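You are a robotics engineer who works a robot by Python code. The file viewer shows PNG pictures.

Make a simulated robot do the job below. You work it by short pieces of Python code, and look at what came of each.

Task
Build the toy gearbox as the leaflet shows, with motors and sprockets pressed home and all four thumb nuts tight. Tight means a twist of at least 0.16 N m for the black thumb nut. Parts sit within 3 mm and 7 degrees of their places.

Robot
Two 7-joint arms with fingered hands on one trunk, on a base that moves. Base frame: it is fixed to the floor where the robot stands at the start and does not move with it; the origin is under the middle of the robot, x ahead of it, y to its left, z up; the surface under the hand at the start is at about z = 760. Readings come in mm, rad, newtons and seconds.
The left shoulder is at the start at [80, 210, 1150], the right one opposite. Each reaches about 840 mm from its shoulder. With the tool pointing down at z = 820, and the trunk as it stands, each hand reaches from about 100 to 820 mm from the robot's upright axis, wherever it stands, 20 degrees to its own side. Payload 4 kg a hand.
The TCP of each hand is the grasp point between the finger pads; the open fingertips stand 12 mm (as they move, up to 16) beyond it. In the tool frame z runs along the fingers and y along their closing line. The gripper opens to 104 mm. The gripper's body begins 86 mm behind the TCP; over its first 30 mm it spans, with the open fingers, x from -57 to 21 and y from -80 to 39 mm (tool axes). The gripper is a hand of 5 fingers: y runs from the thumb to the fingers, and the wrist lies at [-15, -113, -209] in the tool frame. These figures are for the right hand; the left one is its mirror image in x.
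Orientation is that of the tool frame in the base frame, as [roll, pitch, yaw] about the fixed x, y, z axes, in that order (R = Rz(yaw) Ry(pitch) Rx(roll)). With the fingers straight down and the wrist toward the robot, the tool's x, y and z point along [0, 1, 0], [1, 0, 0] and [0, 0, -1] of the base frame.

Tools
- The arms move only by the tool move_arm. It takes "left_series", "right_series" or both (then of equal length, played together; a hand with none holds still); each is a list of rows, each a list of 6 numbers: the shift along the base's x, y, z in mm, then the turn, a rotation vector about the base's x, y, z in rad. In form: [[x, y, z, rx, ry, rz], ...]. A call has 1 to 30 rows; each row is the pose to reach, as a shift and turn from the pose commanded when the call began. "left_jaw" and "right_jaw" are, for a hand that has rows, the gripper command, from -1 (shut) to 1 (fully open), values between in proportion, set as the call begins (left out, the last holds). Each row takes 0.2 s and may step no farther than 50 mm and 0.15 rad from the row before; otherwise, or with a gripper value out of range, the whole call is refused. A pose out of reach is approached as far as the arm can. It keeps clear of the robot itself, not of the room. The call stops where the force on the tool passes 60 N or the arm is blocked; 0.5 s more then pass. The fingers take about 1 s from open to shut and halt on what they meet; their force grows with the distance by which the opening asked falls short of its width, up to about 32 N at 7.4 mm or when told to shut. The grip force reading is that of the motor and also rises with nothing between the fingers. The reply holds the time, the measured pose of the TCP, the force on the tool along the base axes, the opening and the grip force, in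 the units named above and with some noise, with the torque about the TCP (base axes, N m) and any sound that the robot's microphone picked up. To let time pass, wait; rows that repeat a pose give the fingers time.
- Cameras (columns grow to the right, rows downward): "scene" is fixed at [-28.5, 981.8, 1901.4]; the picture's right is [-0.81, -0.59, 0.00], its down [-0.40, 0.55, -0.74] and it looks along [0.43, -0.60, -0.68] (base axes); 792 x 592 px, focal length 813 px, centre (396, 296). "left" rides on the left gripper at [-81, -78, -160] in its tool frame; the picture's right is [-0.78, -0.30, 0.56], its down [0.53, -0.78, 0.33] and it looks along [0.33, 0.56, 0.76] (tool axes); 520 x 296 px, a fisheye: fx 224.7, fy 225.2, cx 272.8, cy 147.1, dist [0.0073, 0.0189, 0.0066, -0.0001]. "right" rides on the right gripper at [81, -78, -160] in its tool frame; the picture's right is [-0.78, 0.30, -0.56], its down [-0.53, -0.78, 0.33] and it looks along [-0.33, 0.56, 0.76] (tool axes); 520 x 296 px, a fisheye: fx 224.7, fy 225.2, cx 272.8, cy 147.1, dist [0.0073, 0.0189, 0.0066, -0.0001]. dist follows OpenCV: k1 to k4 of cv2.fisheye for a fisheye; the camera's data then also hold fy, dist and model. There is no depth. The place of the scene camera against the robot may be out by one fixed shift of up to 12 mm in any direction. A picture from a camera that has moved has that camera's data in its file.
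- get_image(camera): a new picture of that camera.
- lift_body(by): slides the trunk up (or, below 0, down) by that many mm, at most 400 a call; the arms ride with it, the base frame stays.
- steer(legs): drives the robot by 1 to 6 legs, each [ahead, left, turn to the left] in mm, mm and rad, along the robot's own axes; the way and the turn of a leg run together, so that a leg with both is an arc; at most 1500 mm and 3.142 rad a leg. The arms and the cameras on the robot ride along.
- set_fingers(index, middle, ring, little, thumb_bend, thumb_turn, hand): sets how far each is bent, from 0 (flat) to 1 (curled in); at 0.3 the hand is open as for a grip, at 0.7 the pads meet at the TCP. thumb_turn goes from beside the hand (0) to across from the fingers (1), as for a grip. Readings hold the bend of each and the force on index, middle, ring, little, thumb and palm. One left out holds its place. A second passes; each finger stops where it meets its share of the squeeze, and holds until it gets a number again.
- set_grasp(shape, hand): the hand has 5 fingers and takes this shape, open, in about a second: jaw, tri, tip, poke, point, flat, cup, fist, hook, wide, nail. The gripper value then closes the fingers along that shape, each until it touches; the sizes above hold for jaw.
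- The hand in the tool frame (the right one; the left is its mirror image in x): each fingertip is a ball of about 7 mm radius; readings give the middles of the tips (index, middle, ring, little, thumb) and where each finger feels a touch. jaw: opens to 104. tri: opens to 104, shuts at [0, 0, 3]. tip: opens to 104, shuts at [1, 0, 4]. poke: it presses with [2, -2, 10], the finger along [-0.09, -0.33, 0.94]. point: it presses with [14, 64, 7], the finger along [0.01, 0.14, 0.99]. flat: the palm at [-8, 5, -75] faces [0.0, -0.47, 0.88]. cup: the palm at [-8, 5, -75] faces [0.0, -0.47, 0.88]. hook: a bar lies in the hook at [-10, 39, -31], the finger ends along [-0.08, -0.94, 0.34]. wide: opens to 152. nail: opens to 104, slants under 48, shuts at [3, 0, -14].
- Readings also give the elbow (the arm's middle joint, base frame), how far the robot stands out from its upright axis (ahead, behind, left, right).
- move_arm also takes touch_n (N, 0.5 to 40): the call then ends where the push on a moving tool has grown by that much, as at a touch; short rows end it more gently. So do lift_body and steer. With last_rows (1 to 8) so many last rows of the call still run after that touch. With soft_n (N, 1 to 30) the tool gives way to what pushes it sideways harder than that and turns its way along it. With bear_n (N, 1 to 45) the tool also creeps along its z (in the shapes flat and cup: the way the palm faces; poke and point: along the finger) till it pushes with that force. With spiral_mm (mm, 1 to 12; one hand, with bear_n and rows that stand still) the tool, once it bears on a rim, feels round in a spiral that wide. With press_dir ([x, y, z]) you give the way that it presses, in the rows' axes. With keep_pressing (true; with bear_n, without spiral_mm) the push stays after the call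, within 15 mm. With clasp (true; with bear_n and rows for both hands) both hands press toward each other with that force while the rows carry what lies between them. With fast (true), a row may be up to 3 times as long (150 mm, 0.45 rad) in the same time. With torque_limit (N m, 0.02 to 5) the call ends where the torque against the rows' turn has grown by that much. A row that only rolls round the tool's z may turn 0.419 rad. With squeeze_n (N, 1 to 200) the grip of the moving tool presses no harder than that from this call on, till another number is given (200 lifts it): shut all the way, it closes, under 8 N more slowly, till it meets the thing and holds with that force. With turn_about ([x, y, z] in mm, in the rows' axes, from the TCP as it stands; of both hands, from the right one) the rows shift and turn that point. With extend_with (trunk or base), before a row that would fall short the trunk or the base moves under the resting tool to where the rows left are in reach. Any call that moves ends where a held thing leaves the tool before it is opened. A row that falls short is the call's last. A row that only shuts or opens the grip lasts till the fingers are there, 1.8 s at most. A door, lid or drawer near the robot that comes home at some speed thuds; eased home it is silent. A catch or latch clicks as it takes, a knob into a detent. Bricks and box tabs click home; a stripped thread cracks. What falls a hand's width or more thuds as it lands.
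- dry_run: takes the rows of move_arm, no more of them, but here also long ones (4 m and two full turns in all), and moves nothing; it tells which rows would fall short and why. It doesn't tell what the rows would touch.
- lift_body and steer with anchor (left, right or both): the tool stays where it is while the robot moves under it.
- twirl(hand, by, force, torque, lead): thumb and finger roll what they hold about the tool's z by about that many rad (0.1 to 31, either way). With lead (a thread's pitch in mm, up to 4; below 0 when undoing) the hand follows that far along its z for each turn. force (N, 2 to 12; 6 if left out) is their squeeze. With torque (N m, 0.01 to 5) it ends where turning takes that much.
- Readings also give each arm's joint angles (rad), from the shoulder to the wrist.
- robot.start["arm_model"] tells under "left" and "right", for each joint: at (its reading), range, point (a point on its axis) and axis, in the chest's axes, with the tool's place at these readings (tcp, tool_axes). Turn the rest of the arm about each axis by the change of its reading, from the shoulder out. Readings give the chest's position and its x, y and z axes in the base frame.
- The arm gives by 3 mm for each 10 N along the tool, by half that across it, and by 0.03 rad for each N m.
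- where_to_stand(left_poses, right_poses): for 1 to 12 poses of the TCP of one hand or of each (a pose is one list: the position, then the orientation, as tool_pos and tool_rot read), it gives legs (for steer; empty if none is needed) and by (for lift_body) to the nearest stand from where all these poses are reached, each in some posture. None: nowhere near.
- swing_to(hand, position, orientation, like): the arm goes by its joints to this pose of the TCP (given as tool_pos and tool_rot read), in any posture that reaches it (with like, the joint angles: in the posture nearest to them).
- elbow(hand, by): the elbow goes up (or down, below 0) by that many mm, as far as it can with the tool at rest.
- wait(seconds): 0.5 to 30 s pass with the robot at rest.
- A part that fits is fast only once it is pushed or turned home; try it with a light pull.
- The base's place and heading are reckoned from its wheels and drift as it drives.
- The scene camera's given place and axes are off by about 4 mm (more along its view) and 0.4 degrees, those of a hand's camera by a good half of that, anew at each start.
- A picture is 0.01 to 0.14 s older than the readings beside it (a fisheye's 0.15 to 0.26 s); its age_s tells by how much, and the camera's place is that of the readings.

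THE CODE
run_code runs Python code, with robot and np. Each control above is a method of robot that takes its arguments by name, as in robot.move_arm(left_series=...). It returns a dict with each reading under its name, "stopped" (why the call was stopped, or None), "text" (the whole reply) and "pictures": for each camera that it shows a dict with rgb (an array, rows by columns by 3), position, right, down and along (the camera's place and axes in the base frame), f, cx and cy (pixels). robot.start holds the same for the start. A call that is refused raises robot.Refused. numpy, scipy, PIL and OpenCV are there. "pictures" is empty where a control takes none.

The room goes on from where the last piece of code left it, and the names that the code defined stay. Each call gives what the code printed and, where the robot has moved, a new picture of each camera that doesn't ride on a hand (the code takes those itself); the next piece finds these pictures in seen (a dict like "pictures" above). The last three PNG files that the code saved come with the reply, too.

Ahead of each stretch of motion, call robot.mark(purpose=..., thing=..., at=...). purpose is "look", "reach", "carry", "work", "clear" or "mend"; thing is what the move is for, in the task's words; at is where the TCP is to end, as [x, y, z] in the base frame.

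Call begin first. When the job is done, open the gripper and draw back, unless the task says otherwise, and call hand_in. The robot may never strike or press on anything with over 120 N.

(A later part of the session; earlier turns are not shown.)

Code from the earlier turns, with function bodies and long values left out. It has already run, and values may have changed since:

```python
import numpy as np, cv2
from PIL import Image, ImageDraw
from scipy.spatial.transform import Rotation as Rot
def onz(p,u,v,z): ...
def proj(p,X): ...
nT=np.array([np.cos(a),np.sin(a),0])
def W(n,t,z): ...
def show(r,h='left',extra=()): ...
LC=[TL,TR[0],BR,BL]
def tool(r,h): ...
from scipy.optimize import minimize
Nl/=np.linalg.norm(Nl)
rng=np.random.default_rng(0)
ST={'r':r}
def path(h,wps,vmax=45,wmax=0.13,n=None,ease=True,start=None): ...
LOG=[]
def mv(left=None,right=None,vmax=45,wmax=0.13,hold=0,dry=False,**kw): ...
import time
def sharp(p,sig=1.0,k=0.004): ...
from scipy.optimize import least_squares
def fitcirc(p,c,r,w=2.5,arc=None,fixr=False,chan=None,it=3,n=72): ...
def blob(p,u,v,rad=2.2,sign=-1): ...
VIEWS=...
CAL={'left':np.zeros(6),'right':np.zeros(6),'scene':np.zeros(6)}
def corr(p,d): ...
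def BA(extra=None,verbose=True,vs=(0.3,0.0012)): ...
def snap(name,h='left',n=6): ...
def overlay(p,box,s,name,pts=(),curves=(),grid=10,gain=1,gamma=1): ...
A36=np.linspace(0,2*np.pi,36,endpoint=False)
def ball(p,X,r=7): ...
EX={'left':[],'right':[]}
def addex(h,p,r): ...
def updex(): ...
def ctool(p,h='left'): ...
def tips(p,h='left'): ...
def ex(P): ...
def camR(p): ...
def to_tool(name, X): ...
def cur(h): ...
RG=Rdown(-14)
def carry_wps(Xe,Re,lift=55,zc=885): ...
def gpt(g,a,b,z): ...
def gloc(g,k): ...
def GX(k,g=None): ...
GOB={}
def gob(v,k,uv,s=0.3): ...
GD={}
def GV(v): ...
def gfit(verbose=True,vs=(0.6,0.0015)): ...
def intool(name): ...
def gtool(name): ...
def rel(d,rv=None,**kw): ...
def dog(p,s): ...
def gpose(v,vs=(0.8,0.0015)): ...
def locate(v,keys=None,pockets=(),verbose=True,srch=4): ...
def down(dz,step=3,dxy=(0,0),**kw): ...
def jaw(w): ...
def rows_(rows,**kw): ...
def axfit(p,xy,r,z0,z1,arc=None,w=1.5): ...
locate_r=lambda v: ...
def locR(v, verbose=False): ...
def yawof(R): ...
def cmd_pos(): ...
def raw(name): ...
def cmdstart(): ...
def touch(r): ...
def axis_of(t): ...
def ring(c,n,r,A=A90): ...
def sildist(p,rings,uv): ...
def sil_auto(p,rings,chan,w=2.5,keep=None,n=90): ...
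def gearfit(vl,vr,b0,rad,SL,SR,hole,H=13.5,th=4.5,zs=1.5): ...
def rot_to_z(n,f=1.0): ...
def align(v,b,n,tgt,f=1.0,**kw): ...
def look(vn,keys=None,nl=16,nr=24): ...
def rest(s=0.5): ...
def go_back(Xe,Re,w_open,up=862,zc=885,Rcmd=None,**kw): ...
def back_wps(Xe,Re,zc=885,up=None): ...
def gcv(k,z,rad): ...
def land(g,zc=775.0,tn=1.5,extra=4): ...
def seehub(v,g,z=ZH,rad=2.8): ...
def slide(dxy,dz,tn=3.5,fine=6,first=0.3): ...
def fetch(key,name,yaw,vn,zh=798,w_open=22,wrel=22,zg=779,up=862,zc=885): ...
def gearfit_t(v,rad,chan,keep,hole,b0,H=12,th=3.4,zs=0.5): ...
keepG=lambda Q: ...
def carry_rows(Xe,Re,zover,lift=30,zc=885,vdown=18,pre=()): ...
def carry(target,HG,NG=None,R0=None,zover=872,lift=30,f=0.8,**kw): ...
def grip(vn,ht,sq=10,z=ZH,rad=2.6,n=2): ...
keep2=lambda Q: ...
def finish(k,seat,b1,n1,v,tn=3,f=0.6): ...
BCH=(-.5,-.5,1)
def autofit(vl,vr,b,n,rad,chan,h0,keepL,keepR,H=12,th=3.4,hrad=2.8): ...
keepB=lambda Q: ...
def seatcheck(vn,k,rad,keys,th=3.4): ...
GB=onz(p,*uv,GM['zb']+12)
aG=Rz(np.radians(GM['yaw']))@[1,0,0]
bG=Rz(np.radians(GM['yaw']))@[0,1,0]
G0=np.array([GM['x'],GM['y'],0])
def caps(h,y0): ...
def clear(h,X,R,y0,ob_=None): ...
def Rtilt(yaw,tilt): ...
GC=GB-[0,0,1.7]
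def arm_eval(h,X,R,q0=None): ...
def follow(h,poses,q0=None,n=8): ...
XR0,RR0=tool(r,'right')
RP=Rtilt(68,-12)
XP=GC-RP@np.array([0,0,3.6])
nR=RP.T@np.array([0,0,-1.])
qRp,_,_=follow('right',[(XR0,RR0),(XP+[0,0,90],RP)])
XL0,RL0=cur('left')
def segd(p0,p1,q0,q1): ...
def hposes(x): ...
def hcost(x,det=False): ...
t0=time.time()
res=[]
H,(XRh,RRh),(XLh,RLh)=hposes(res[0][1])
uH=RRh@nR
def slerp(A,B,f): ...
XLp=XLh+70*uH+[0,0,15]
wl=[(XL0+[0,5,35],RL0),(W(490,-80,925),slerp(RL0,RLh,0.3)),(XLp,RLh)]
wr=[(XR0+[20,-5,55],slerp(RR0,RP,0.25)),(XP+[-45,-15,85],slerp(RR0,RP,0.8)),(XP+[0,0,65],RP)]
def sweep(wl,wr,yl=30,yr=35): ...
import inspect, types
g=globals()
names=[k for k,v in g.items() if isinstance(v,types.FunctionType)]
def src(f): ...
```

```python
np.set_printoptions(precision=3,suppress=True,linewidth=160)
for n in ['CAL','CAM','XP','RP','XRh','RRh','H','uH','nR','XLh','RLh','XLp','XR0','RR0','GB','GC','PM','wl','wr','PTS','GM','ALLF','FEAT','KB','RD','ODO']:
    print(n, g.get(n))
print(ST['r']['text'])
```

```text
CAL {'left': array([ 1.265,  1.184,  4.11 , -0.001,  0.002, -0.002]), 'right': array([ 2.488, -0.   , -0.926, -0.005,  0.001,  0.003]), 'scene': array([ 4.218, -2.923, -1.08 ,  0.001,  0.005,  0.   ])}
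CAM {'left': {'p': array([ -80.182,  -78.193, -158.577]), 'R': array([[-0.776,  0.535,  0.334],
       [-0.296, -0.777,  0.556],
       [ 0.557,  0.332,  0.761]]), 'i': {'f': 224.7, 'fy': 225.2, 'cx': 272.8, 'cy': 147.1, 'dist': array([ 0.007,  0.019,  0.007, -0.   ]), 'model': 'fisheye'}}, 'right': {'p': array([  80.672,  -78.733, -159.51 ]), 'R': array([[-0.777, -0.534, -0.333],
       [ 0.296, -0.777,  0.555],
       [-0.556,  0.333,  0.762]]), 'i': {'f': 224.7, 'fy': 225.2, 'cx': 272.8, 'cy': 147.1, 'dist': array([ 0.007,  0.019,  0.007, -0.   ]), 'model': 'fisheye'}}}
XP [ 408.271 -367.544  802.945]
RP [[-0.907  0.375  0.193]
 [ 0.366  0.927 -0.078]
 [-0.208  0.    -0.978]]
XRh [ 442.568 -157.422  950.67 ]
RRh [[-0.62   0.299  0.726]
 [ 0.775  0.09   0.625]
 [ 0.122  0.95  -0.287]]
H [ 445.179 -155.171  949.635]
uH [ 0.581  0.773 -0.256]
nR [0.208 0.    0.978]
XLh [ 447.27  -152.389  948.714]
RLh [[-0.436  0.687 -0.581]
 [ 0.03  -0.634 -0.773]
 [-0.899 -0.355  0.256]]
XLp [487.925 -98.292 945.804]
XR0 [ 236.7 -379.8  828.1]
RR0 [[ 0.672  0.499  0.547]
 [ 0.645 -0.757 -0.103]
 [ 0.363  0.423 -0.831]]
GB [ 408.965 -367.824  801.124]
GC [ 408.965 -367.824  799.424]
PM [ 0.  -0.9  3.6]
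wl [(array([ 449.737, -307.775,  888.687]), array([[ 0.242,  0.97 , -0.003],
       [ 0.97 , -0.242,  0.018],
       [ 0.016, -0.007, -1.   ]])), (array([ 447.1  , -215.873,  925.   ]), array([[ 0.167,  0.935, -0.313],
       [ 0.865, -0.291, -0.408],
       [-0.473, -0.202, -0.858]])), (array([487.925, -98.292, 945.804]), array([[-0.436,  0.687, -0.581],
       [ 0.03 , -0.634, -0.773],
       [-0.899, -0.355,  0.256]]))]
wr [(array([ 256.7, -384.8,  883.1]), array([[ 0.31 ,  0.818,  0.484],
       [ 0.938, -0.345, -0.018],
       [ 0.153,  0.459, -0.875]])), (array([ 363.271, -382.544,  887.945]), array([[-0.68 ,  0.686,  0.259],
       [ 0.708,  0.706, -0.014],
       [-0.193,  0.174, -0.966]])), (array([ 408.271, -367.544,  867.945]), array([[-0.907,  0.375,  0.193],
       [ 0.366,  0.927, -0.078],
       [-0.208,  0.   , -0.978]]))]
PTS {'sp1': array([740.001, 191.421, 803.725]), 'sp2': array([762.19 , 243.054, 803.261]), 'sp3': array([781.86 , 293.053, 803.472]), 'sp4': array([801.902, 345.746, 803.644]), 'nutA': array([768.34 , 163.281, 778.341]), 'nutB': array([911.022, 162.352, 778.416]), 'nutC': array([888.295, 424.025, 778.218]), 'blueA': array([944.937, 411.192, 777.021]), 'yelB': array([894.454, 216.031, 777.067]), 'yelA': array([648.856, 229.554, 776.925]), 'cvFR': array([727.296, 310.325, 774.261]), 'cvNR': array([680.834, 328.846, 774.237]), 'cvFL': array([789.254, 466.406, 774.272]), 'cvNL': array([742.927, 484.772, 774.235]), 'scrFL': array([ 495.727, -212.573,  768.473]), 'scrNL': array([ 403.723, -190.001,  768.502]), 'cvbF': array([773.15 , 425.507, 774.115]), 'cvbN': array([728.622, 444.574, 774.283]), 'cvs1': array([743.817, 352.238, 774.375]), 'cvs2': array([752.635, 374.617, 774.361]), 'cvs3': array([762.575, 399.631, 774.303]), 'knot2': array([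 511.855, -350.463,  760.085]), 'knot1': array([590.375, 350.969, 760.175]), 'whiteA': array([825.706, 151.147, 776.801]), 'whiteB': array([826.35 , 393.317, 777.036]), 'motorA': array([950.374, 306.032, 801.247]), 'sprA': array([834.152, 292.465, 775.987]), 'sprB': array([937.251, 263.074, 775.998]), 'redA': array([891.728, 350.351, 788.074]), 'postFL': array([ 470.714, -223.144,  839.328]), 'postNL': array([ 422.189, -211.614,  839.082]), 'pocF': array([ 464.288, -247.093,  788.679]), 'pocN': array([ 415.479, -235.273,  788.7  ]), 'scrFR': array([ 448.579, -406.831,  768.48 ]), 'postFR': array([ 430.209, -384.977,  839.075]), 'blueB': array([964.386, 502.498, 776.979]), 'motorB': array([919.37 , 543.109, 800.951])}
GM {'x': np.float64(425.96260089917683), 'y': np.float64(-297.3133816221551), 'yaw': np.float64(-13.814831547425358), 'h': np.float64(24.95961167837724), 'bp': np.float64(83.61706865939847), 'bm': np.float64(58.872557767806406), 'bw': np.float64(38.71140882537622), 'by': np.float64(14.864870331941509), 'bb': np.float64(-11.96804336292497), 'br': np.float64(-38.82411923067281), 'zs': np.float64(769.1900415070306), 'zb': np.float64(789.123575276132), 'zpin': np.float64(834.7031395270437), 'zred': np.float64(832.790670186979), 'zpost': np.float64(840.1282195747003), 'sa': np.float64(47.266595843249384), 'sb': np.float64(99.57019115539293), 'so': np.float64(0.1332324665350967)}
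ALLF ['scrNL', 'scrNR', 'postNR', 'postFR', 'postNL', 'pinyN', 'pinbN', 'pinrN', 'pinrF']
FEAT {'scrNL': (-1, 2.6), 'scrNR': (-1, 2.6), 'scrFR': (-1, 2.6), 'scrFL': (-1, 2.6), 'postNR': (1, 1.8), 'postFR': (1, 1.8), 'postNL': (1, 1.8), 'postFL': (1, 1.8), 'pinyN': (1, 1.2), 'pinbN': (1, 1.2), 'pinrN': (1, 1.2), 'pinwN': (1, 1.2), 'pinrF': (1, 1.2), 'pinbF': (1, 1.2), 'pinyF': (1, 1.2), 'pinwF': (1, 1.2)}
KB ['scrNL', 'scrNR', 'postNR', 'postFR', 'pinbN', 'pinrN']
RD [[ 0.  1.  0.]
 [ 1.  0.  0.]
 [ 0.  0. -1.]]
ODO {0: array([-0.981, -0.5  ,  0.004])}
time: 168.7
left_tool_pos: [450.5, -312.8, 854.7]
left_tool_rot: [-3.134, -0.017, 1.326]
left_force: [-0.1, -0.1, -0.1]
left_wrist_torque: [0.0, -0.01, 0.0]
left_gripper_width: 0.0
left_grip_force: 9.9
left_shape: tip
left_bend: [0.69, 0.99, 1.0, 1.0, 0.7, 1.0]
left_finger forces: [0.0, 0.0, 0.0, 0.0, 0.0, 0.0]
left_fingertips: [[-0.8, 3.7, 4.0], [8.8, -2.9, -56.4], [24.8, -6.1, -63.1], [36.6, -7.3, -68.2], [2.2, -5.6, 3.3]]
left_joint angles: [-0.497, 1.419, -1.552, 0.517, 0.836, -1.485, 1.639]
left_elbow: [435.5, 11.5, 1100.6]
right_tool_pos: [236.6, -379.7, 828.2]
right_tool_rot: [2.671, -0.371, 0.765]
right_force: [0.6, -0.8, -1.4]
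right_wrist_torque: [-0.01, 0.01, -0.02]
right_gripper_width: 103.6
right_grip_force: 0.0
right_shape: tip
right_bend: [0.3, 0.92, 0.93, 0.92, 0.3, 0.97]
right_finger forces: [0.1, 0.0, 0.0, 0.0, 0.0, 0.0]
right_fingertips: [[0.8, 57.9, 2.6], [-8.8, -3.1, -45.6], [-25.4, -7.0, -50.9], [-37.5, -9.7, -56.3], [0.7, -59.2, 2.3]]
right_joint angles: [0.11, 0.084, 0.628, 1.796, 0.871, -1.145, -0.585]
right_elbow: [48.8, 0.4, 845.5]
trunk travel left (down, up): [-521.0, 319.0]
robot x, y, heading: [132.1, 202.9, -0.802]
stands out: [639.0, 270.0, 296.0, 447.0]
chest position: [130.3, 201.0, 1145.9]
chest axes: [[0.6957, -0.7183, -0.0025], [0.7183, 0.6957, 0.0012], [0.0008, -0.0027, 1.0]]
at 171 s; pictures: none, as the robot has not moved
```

```python
def raw(name): return corr(VIEWS[name][0],CAL[VIEWS[name][1]])
def gtool(name):
    p0,h,_=VIEWS[name]; q=corr(p0,CAL[h]); T,R=ctool(p0,h); g_=GV(name); M=camR(g_)@camR(q).T
    return g_['position']+M@(T-q['position']),M@R
def cur(h): return ctool(robot.get_image(camera=h)['pictures'][h],h)
print(cur('right'), tool(ST['r'],'right'))
print(mv(left=wl,right=wr,dry=True)['text'][:200])
robot.mark(purpose='mend',thing='fallen blue gear',at=[408,-368,803])
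r=mv(left=wl,right=wr,left_jaw=jaw(56),right_jaw=jaw(56))
r=rest(); show(r,'left',('fingertips',)); show(r,'right',('fingertips',))
snap('R52','right',16); snap('L52','left',16)
Image.fromarray(np.clip(np.vstack([R52['rgb'],L52['rgb']]),0,255).astype(np.uint8)).resize((1040,1184),Image.BICUBIC).save('a.png')
```

```text
(array([ 235.888, -381.662,  830.538]), array([[ 0.673,  0.498,  0.547],
       [ 0.645, -0.757, -0.106],
       [ 0.361,  0.424, -0.831]])) (array([ 236.6, -379.7,  828.2]), array([[ 0.672,  0.499,  0.547],
       [ 0.645, -0.757, -0.103],
       [ 0.363,  0.423, -0.831]]))
every row is in reach
left fingertips at the last pose, as now bent (base frame): [[489.0, -104.0, 947.0], [514.0, -52.0, 924.0], [509.0, -45.0, 909.0], [508.0, -40.0, 897.0], [481.0, -97.0, 945.0]]
r
stopped: None t 176.0
  tool_pos [488.0, -97.8, 946.0];  tool_rot [-0.95, 1.119, 3.071];  force [0.0, -0.8, 0.5];  wrist_torque [-0.01, -0.01, -0.03];  gripper_width 55.6;  grip_force 0.1;  finger forces [0.1, 0.1, 0.1, 0.0, 0.0, 0.1];  elbow [555.8, 428.2, 992.9];  fingertips [[0.3, 34.4, 4.7], [9.1, -4.4, -46.7], [24.8, -7.2, -56.3], [36.1, -9.6, -62.3], [0.3, -35.9, 2.4]];
stopped: None t 176.0
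  tool_pos [408.3, -366.6, 867.4];  tool_rot [3.139, 0.211, 2.757];  force [-0.3, 0.4, -0.4];  wrist_torque [-0.04, 0.03, 0.0];  gripper_width 54.2;  grip_force 0.0;  finger forces [0.0, 0.0, 0.1, 0.0, 0.1, 0.1];  elbow [172.7, -220.3, 995.3];  fingertips [[0.3, 34.5, 3.9], [-9.6, -4.4, -47.3], [-25.4, -6.1, -55.1], [-37.5, -7.4, -62.2], [0.5, -36.6, 3.7]];
at 176 s; pictures: scene, a.png
```

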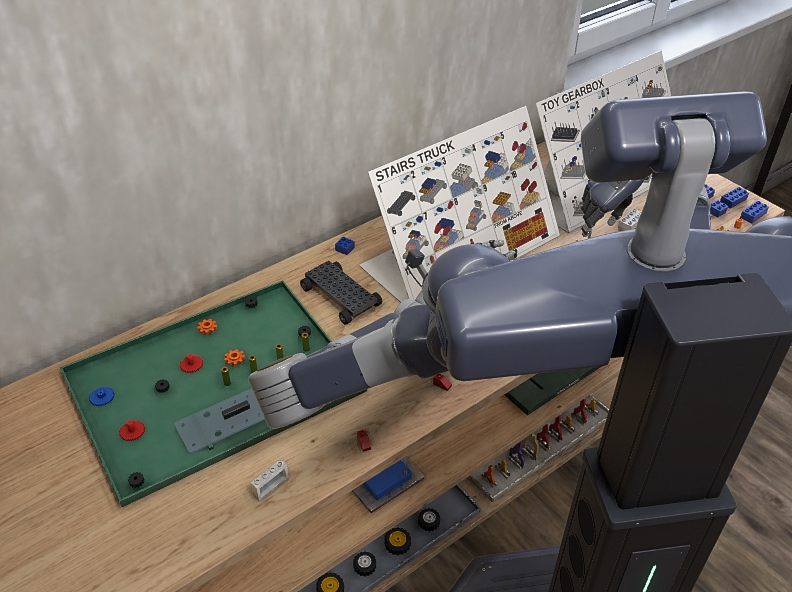

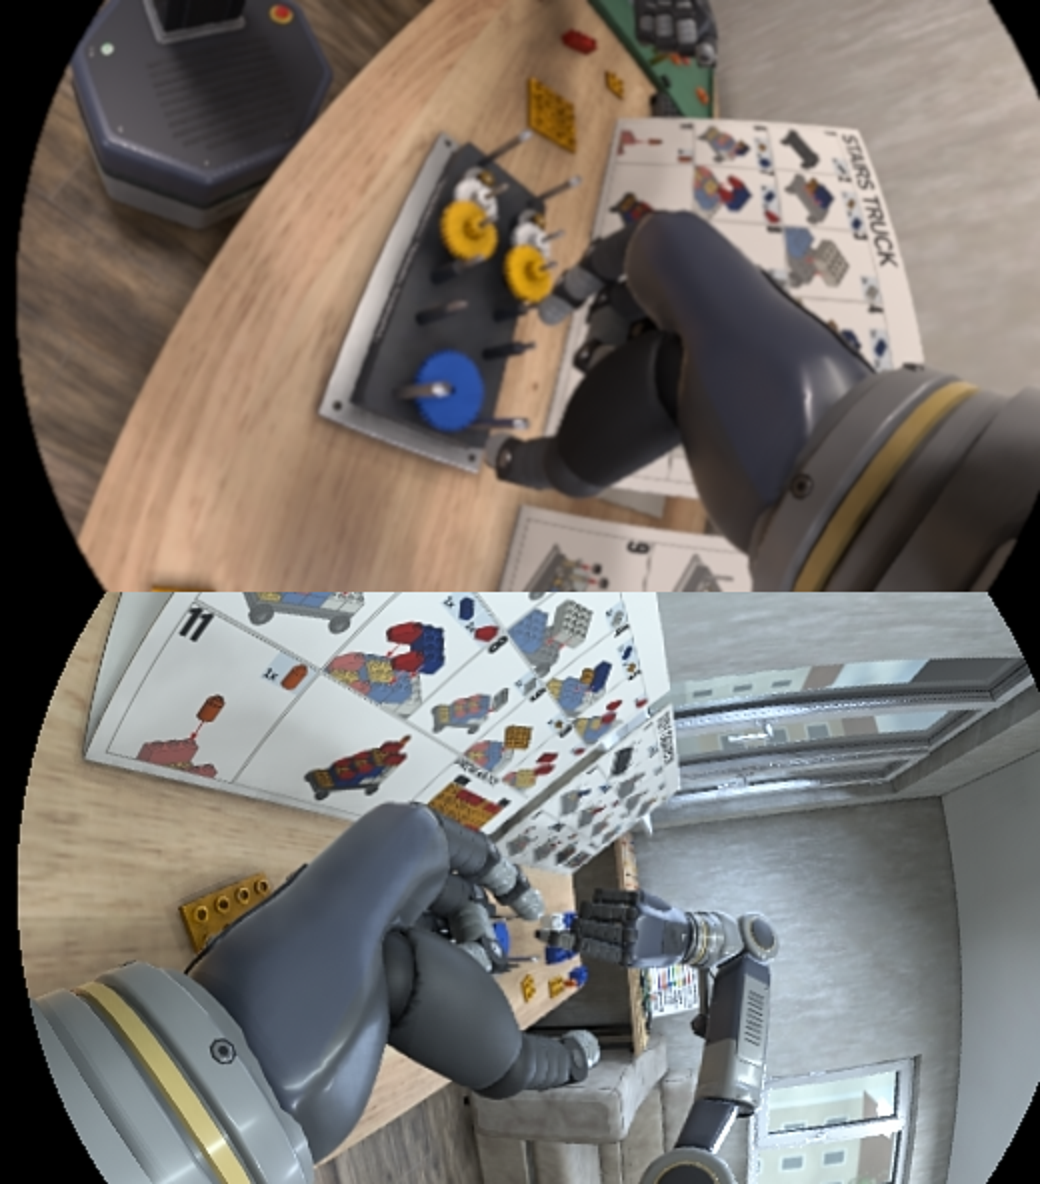

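```python
p=raw('R52'); 
keys=['scrNL','scrNR','scrFR','postNR','postFR','postNL','postFL','pinyN','pinbN','pinrN','pinrF','pinyF','pinwN','pinwF']
tp=tips(R52,'right')
q=sharp(p,1.0,0.01)
overlay(q,(150,55,310,255),6,'a.png',pts=[GX(k) for k in keys],curves=[ring(GB,np.array([0,0,1.]),21.2,A36)]+[ball(p,tp[i]) if False else [tp[i]] for i in (0,4)],gamma=0.8)
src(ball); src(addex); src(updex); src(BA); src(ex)
```

```text
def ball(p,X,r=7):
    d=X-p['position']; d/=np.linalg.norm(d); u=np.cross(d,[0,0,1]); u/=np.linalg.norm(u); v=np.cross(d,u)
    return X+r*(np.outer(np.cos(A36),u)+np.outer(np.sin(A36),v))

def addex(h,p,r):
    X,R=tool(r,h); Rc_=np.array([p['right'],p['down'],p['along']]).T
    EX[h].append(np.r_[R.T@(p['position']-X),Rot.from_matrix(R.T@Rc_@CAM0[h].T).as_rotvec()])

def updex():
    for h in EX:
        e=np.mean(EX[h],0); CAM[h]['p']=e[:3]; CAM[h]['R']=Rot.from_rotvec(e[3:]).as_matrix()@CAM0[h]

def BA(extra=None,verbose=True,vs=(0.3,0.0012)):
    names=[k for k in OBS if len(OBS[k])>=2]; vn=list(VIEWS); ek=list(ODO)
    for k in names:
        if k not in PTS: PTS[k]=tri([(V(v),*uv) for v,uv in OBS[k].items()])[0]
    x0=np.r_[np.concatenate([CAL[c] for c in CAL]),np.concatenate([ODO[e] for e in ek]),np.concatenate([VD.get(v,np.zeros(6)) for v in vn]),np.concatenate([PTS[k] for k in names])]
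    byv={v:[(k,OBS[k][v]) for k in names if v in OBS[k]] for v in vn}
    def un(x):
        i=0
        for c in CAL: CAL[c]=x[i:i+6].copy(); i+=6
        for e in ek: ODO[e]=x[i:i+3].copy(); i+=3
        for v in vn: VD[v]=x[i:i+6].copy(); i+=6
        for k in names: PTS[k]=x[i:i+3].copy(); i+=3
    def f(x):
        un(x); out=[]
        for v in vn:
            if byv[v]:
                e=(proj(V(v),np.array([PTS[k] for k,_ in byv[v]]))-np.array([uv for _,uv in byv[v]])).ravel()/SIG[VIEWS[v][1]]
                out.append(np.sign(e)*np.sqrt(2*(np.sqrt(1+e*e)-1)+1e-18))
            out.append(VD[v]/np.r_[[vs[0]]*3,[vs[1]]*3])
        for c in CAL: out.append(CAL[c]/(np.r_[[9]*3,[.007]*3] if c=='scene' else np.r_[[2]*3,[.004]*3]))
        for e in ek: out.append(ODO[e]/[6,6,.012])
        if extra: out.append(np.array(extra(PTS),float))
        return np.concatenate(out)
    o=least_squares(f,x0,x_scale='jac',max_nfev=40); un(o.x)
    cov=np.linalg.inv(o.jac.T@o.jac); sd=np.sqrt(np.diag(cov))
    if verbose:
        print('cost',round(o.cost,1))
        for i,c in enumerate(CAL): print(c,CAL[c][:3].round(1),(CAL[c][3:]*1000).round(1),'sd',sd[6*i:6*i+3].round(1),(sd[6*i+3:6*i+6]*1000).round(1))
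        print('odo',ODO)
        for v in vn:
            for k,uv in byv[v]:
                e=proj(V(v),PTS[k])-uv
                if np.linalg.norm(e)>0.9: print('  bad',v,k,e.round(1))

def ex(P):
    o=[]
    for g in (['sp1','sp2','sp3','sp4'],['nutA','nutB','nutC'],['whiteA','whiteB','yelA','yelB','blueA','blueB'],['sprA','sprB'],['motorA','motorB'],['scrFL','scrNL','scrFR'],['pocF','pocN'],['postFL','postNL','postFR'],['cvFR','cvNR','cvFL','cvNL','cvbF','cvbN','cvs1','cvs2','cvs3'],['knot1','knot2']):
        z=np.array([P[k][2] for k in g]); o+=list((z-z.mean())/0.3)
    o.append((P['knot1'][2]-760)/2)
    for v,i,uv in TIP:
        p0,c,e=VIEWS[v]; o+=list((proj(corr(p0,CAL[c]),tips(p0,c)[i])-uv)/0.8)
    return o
at 176 s; pictures: a.png
```

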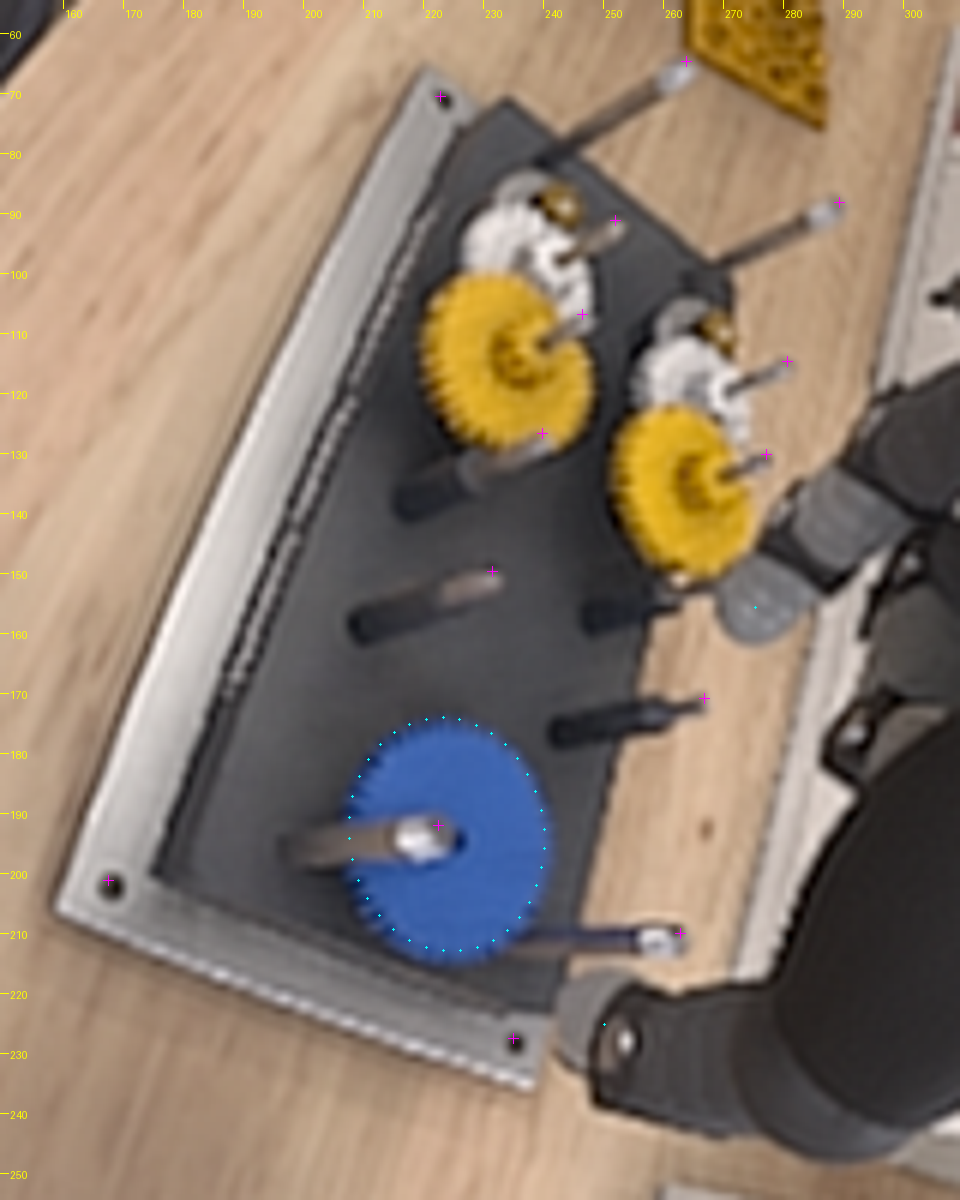

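```python
addex('right',R52,R52['r']); print(np.array(EX['right']).round(3)[-5:], len(EX['right'])); updex()
v='R52'; GD[v]=np.zeros(6); GOB[v]={}
p=GV(v)
for k in ['scrNL','scrNR','scrFR']:
    b=blob(p,*(proj(p,GX(k))+[.5,.8]),rad=3,sign=-1); gob(v,k,b,0.2); print(k,b,proj(p,GX(k)))
gpose(v); print(GD[v])
p=GV(v)
c,rr,e=fitcirc(p,GB,21.0,w=2.5,chan=BCH if False else (-1,0,1),arc=None); print(c,rr,e)
T,R=gtool(v); print(T,ctool(R52,'right')[0], tool(R52['r'],'right')[0])
pr=raw(v); tp=tips(R52,'right')
im1=overlay(sharp(pr,1.0,0.01),(255,135,300,175),14,None,curves=[ball(pr,tp[0])],pts=[tp[0]],gamma=0.7)
im2=overlay(sharp(pr,1.0,0.01),(230,205,275,245),14,None,curves=[ball(pr,tp[4])],pts=[tp[4]],gamma=0.7)
pl=raw('L52'); tl=tips(L52,'left')
im3=overlay(sharp(pl,1.0,0.01),(240,135,285,175),14,None,curves=[ball(pl,tl[0])],pts=[tl[0]],gamma=0.7)
im4=overlay(sharp(pl,1.0,0.01),(268,208,313,248),14,None,curves=[ball(pl,tl[4])],pts=[tl[4]],gamma=0.7)
im=Image.new('RGB',(1260,1120)); 
for i,a_ in enumerate([im1,im2,im3,im4]): im.paste(a_,(630*(i%2),560*(i//2)))
im.save('b.png')
overlay(sharp(p,1.0,0.01),(150,55,310,255),6,'a.png',pts=[GX(k) for k in keys],curves=[ring(GB,np.array([0,0,1.]),21.2,A36)],gamma=0.8)
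```

```text
[[  78.818  -78.817 -159.533   -0.002   -0.001   -0.002]
 [  82.402  -77.973 -159.302    0.       0.       0.   ]
 [  80.443  -78.876 -159.62    -0.001   -0.       0.001]
 [  81.025  -79.265 -159.584    0.001   -0.001   -0.002]
 [  80.019  -78.019 -158.574   -0.004    0.      -0.   ]] 5
scrNL (np.float64(223.62222932870517), np.float64(71.27885566274838)) [222.99   70.664]
scrNR (np.float64(168.43936618703145), np.float64(202.5346997182602)) [167.599 201.276]
scrFR (np.float64(235.4494002754169), np.float64(228.4234590336473)) [235.042 227.61 ]
[-0.795 -1.699 -0.082 -0.001 -0.    -0.001]
[ 408.258 -368.063  801.124] 22.010424645086157 0.18420090163003877
[ 408.227 -364.659  866.81 ] [ 409.215 -365.93   866.946] [ 408.3 -366.6  867.4]
at 176 s; pictures: b.png, a.png
```

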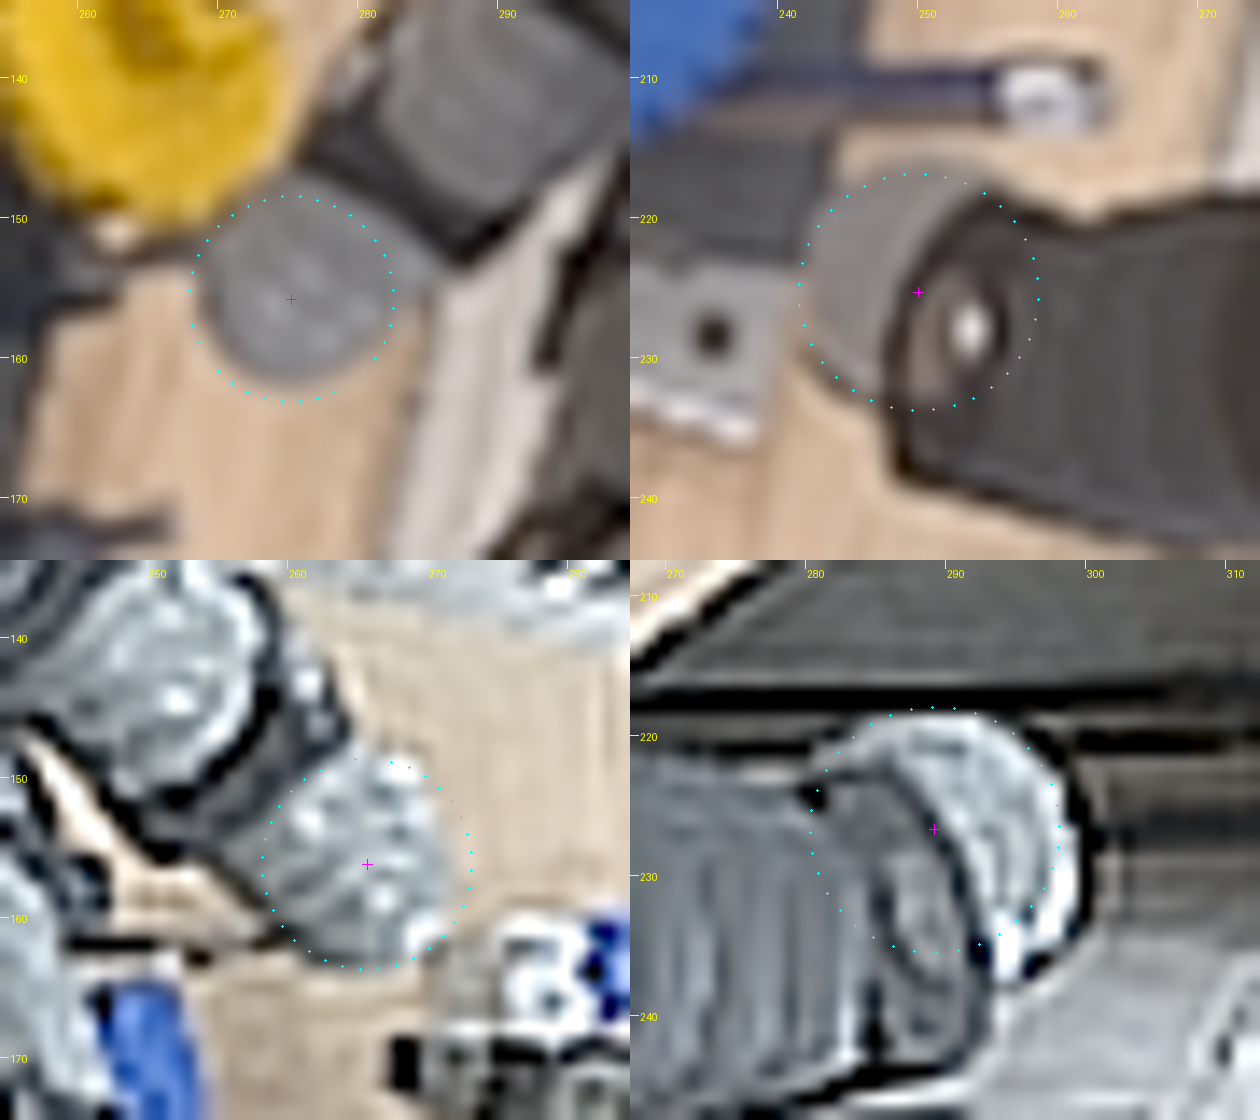

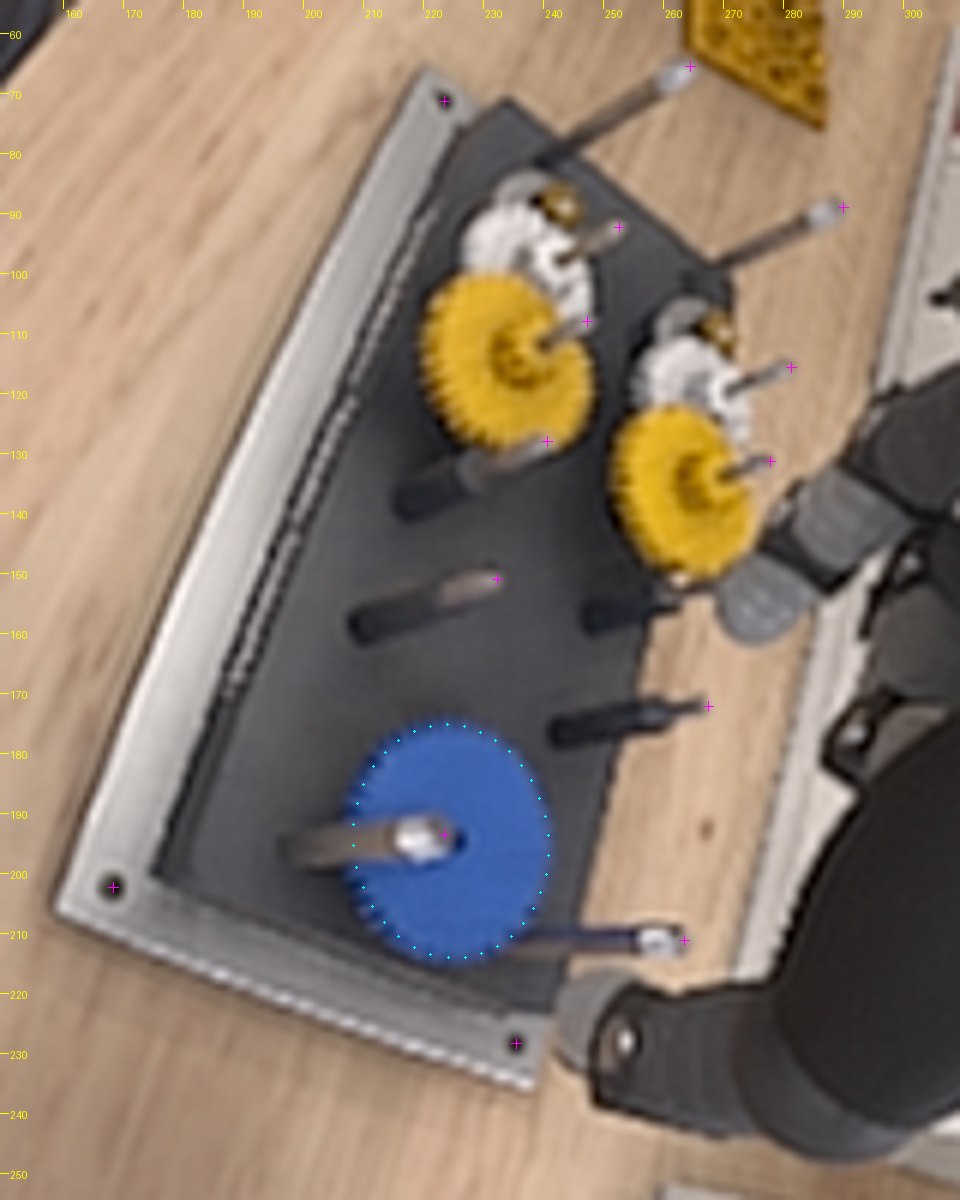

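```python
def rrows(rows,**kw):
    ST['r']=robot.move_arm(right_series=[[float(x) for x in (list(w)+[0]*6)[:6]] for w in rows],**kw); LOG.append(ST['r']); return ST['r']
GC=np.array([408.6,-367.9,799.5]); T,R=gtool('R52'); ft=np.array(ST['r']['right_fingertips']); pmR=(ft[0]+ft[4])/2
d=GC-R@pmR-T; print(d,pmR)
fr=[0.12,0.3,0.48,0.64,0.78,0.88,0.95,1.0]
r=rrows([[d[0]*min(1,f*3),d[1]*min(1,f*3),d[2]*f] for f in fr],touch_n=3)
r=rest(); show(r,'right',('fingertips',))
snap('R53','right',16); snap('L53','left',12)
def locRt(v,keys=('scrNL','scrNR','scrFR')):
    GD[v]=np.zeros(6); GOB[v]={}; p=GV(v)
    for k in keys:
        uv=proj(p,GX(k)); b=blob(p,*uv,rad=4,sign=-1); b=blob(p,*b,rad=3.3,sign=-1); gob(v,k,b,0.2); print(k,np.round(b,1),uv.round(1))
    gpose(v); print(GD[v])
p=raw('R53')
overlay(sharp(p,1.0,0.01),(150,60,330,280),5,'a.png',pts=[GX(k) for k in keys],curves=[ring(GB,np.array([0,0,1.]),21.2,A36)]+[ball(p,t) for t in tips(R53,'right')[[0,4]]],gamma=0.8)
```

```text
[  0.384  -2.128 -63.507] [ 0.4  -1.05  3.8 ]
stopped: None t 179.5
  tool_pos [409.2, -368.0, 802.2];  tool_rot [3.139, 0.211, 2.759];  force [0.3, -0.4, -0.4];  wrist_torque [0.01, 0.02, -0.03];  gripper_width 54.2;  grip_force 0.1;  finger forces [0.1, 0.0, 0.0, 0.0, 0.1, 0.0];  elbow [169.1, -215.6, 983.8];  fingertips [[0.3, 34.5, 3.9], [-9.6, -4.4, -47.3], [-25.4, -6.1, -55.1], [-37.5, -7.4, -62.2], [0.5, -36.6, 3.7]];
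at 180 s; pictures: scene, a.png
```

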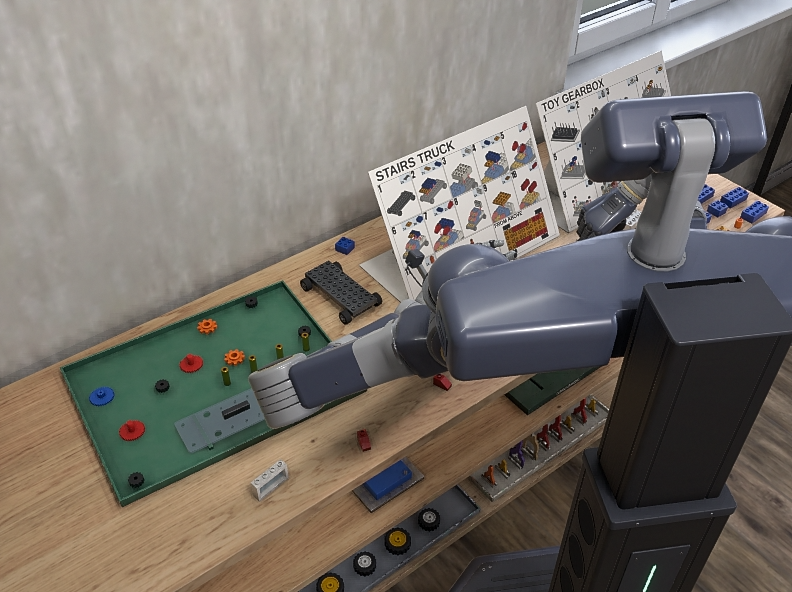

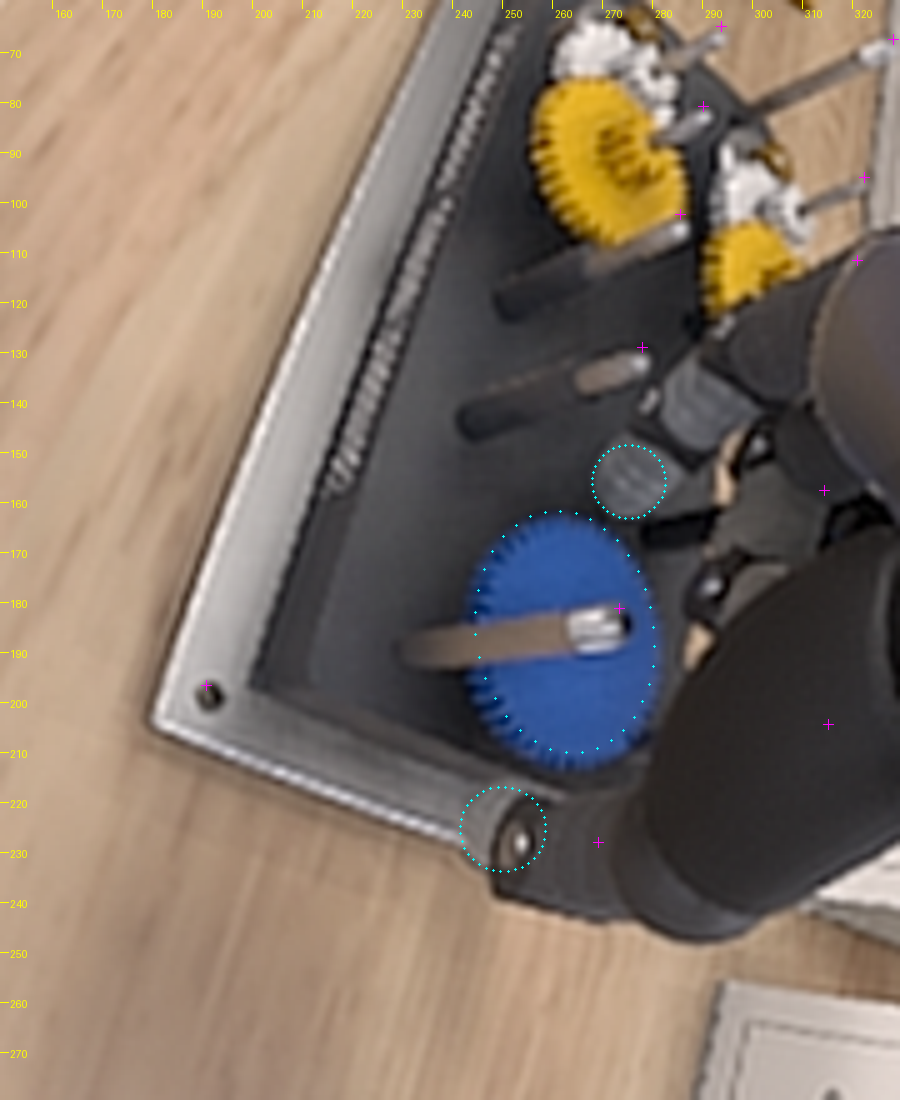

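```python
v='R53'; GD[v]=np.zeros(6); GOB[v]={}; p=GV(v)
print(proj(p,GX('scrNL')))
for k in ('scrNL','scrNR'):
    b=blob(p,*(proj(p,GX(k))+[.7,2]),rad=3.5,sign=-1); b=blob(p,*b,rad=3.3,sign=-1); gob(v,k,b,0.2); print(k,b,proj(p,GX(k)))
# pin tips, offset as in R52
p2=GV('R52')
for k,u2,u3 in (('pinrN',(231.3,151.2),(277.6,131.8)),('pinbN',(239.8,128.3),(285.3,105.3))):
    b2=np.array(blob(p2,*u2,2.0)); b3=np.array(blob(p,*u3,2.2)); print(k,b2,proj(p2,GX(k)),b3)
    gob(v,k,b3,0.6)
gpose(v); print(GD[v]); p=GV(v)
c,rr,e=fitcirc(p,GB,22.0,w=2.5,chan=(-1,0,1)); print(c,rr,e)
T,R=gtool(v); print(T, 'gear in tool',R.T@(np.r_[c[:2],799.5]-T), 'pinch',T+R@pmR)
print('z by robot', ctool(R53,'right')[0])
```

```text
[250.542  47.088]
scrNL (np.float64(250.78532920201403), np.float64(48.258585405983844)) [250.542  47.088]
scrNR (np.float64(192.35052068068103), np.float64(199.08503732249102)) [190.789 196.511]
pinrN [231.324 146.047] [232.346 151.106] [281.223 126.416]
pinbN [243.99  131.765] [240.762 128.098] [289.517 106.437]
[-1.979 -1.304  0.692  0.002  0.003  0.004]
[ 406.84  -368.26   801.124] 22.224087211459334 0.31886509490849413
[ 409.413 -366.746  801.965] gear in tool [ 2.29  -2.388  2.009] pinch [ 409.406 -367.839  798.156]
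z by robot [ 410.458 -368.553  803.232]
at 180 s; pictures: none, as the robot has not moved
```

```python
v='R53'; GD[v]=np.zeros(6); GOB[v]={}; p=GV(v)
for k,u in (('scrNL',(250.8,48.3)),('scrNR',(191.3,198.6))):
    c,rr,e=fitcirc(p,onz(p,*u,GX(k)[2]),3.0,w=1.6,chan=(-1,-1,-1)); print(k,proj(p,c),rr,e); gob(v,k,proj(p,c),0.2)
for k,u3 in (('pinrN',(278.6,131.6)),('pinbN',(286.2,105.0)),('pinyN',(290.6,82.6)),('pinwN',(293.8,67.0)),('postNR',(274.0,183.8))):
    gob(v,k,u3,0.6)
gpose(v); print(GD[v]); p=GV(v)
print({k:(proj(p,GX(k))-GOB[v][k][0]).round(1).tolist() for k in GOB[v]})
S_=sil_auto(sharp(p,1.0,0.01),[ring(GB,np.array([0,0,1.]),21.2),ring(GB-[0,0,3.4],np.array([0,0,1.]),21.2)],(-1,0,1),w=3)
def f(x): 
    b=np.r_[x[:2],801.1]; return sildist(p,[ring(b,np.array([0,0,1.]),x[2]),ring(b-[0,0,3.4],np.array([0,0,1.]),x[2])],S_)/0.3
o=least_squares(f,np.r_[GB[:2],21.2],loss='soft_l1'); print(o.x); gc=np.r_[o.x[:2],799.4]
T,R=gtool(v); print(T, 'gear in tool',R.T@(gc-T), 'pinch',T+R@pmR)
im=overlay(sharp(p,1.0,0.01),(225,120,315,240),9,'a.png',pts=[GX(k) for k in keys],curves=[ring(gc+[0,0,1.7],np.array([0,0,1.]),o.x[2],A36),ring(gc-[0,0,1.7],np.array([0,0,1.]),o.x[2],A36)]+[ball(p,T+R@t) for t in ft[[0,4]]],gamma=0.8)
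```

```text
scrNL [250.878  48.079] 2.587990756208725 0.1831921967074166
scrNR [191.569 198.959] 2.4779732051590604 0.05510887274843479
[-0.364 -2.217  0.088 -0.002 -0.001  0.001]
{'scrNL': [-0.1, 0.2], 'scrNR': [-0.0, -0.1], 'pinrN': [0.0, -0.1], 'pinbN': [-0.1, -0.4], 'pinyN': [0.2, 0.2], 'pinwN': [0.6, -0.6], 'postNR': [0.2, 0.4]}
[ 409.265 -367.749   21.565]
[ 409.597 -366.754  803.248] gear in tool [ 0.741 -1.06   3.773] pinch [ 409.583 -367.867  799.445]
at 180 s; pictures: a.png
```

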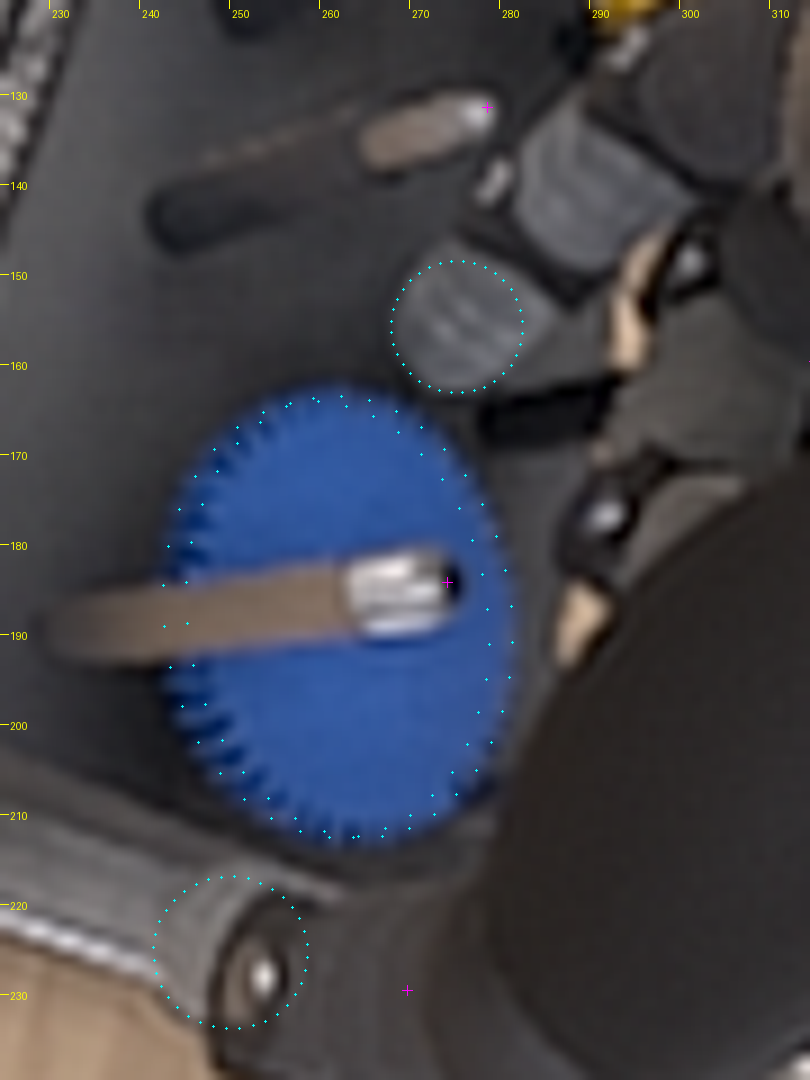

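```python
r=rrows([[0,0,0]]*2,right_jaw=-1,squeeze_n=8); r=rest(); show(r,'right',('fingertips',))
print([l for l in r['text'].split('\n') if 'touch' in l])
snap('R54','right',16)
v='R54'; GD[v]=GD['R53'].copy(); p=GV(v); T,R=gtool(v); ft=np.array(r['right_fingertips'])
im=overlay(sharp(p,1.0,0.01),(225,120,315,240),9,'a.png',pts=[GX(k) for k in keys],curves=[ring(gc+[0,0,1.7],np.array([0,0,1.]),o.x[2],A36),ring(gc-[0,0,1.7],np.array([0,0,1.]),o.x[2],A36)]+[ball(p,T+R@t) for t in ft[[0,4]]],gamma=0.8)
```

```text
stopped: None t 181.7
  tool_pos [409.2, -368.0, 802.3];  tool_rot [3.139, 0.211, 2.759];  force [0.9, -0.1, 0.9];  wrist_torque [0.03, 0.0, -0.02];  gripper_width 36.8;  grip_force 8.5;  finger forces [7.0, 0.0, 0.0, 0.0, 7.0, 0.1];  elbow [169.1, -215.6, 983.8];  fingertips [[0.0, 25.4, 3.6], [-8.5, -3.2, -57.5], [-24.5, -5.9, -63.6], [-37.3, -5.3, -70.0], [-0.1, -26.3, 3.4]];
['right_touch: [[0.7, 21.4, 3.4], -, -, -, [0.8, -21.1, 2.8]]']
at 182 s; pictures: scene, a.png
```

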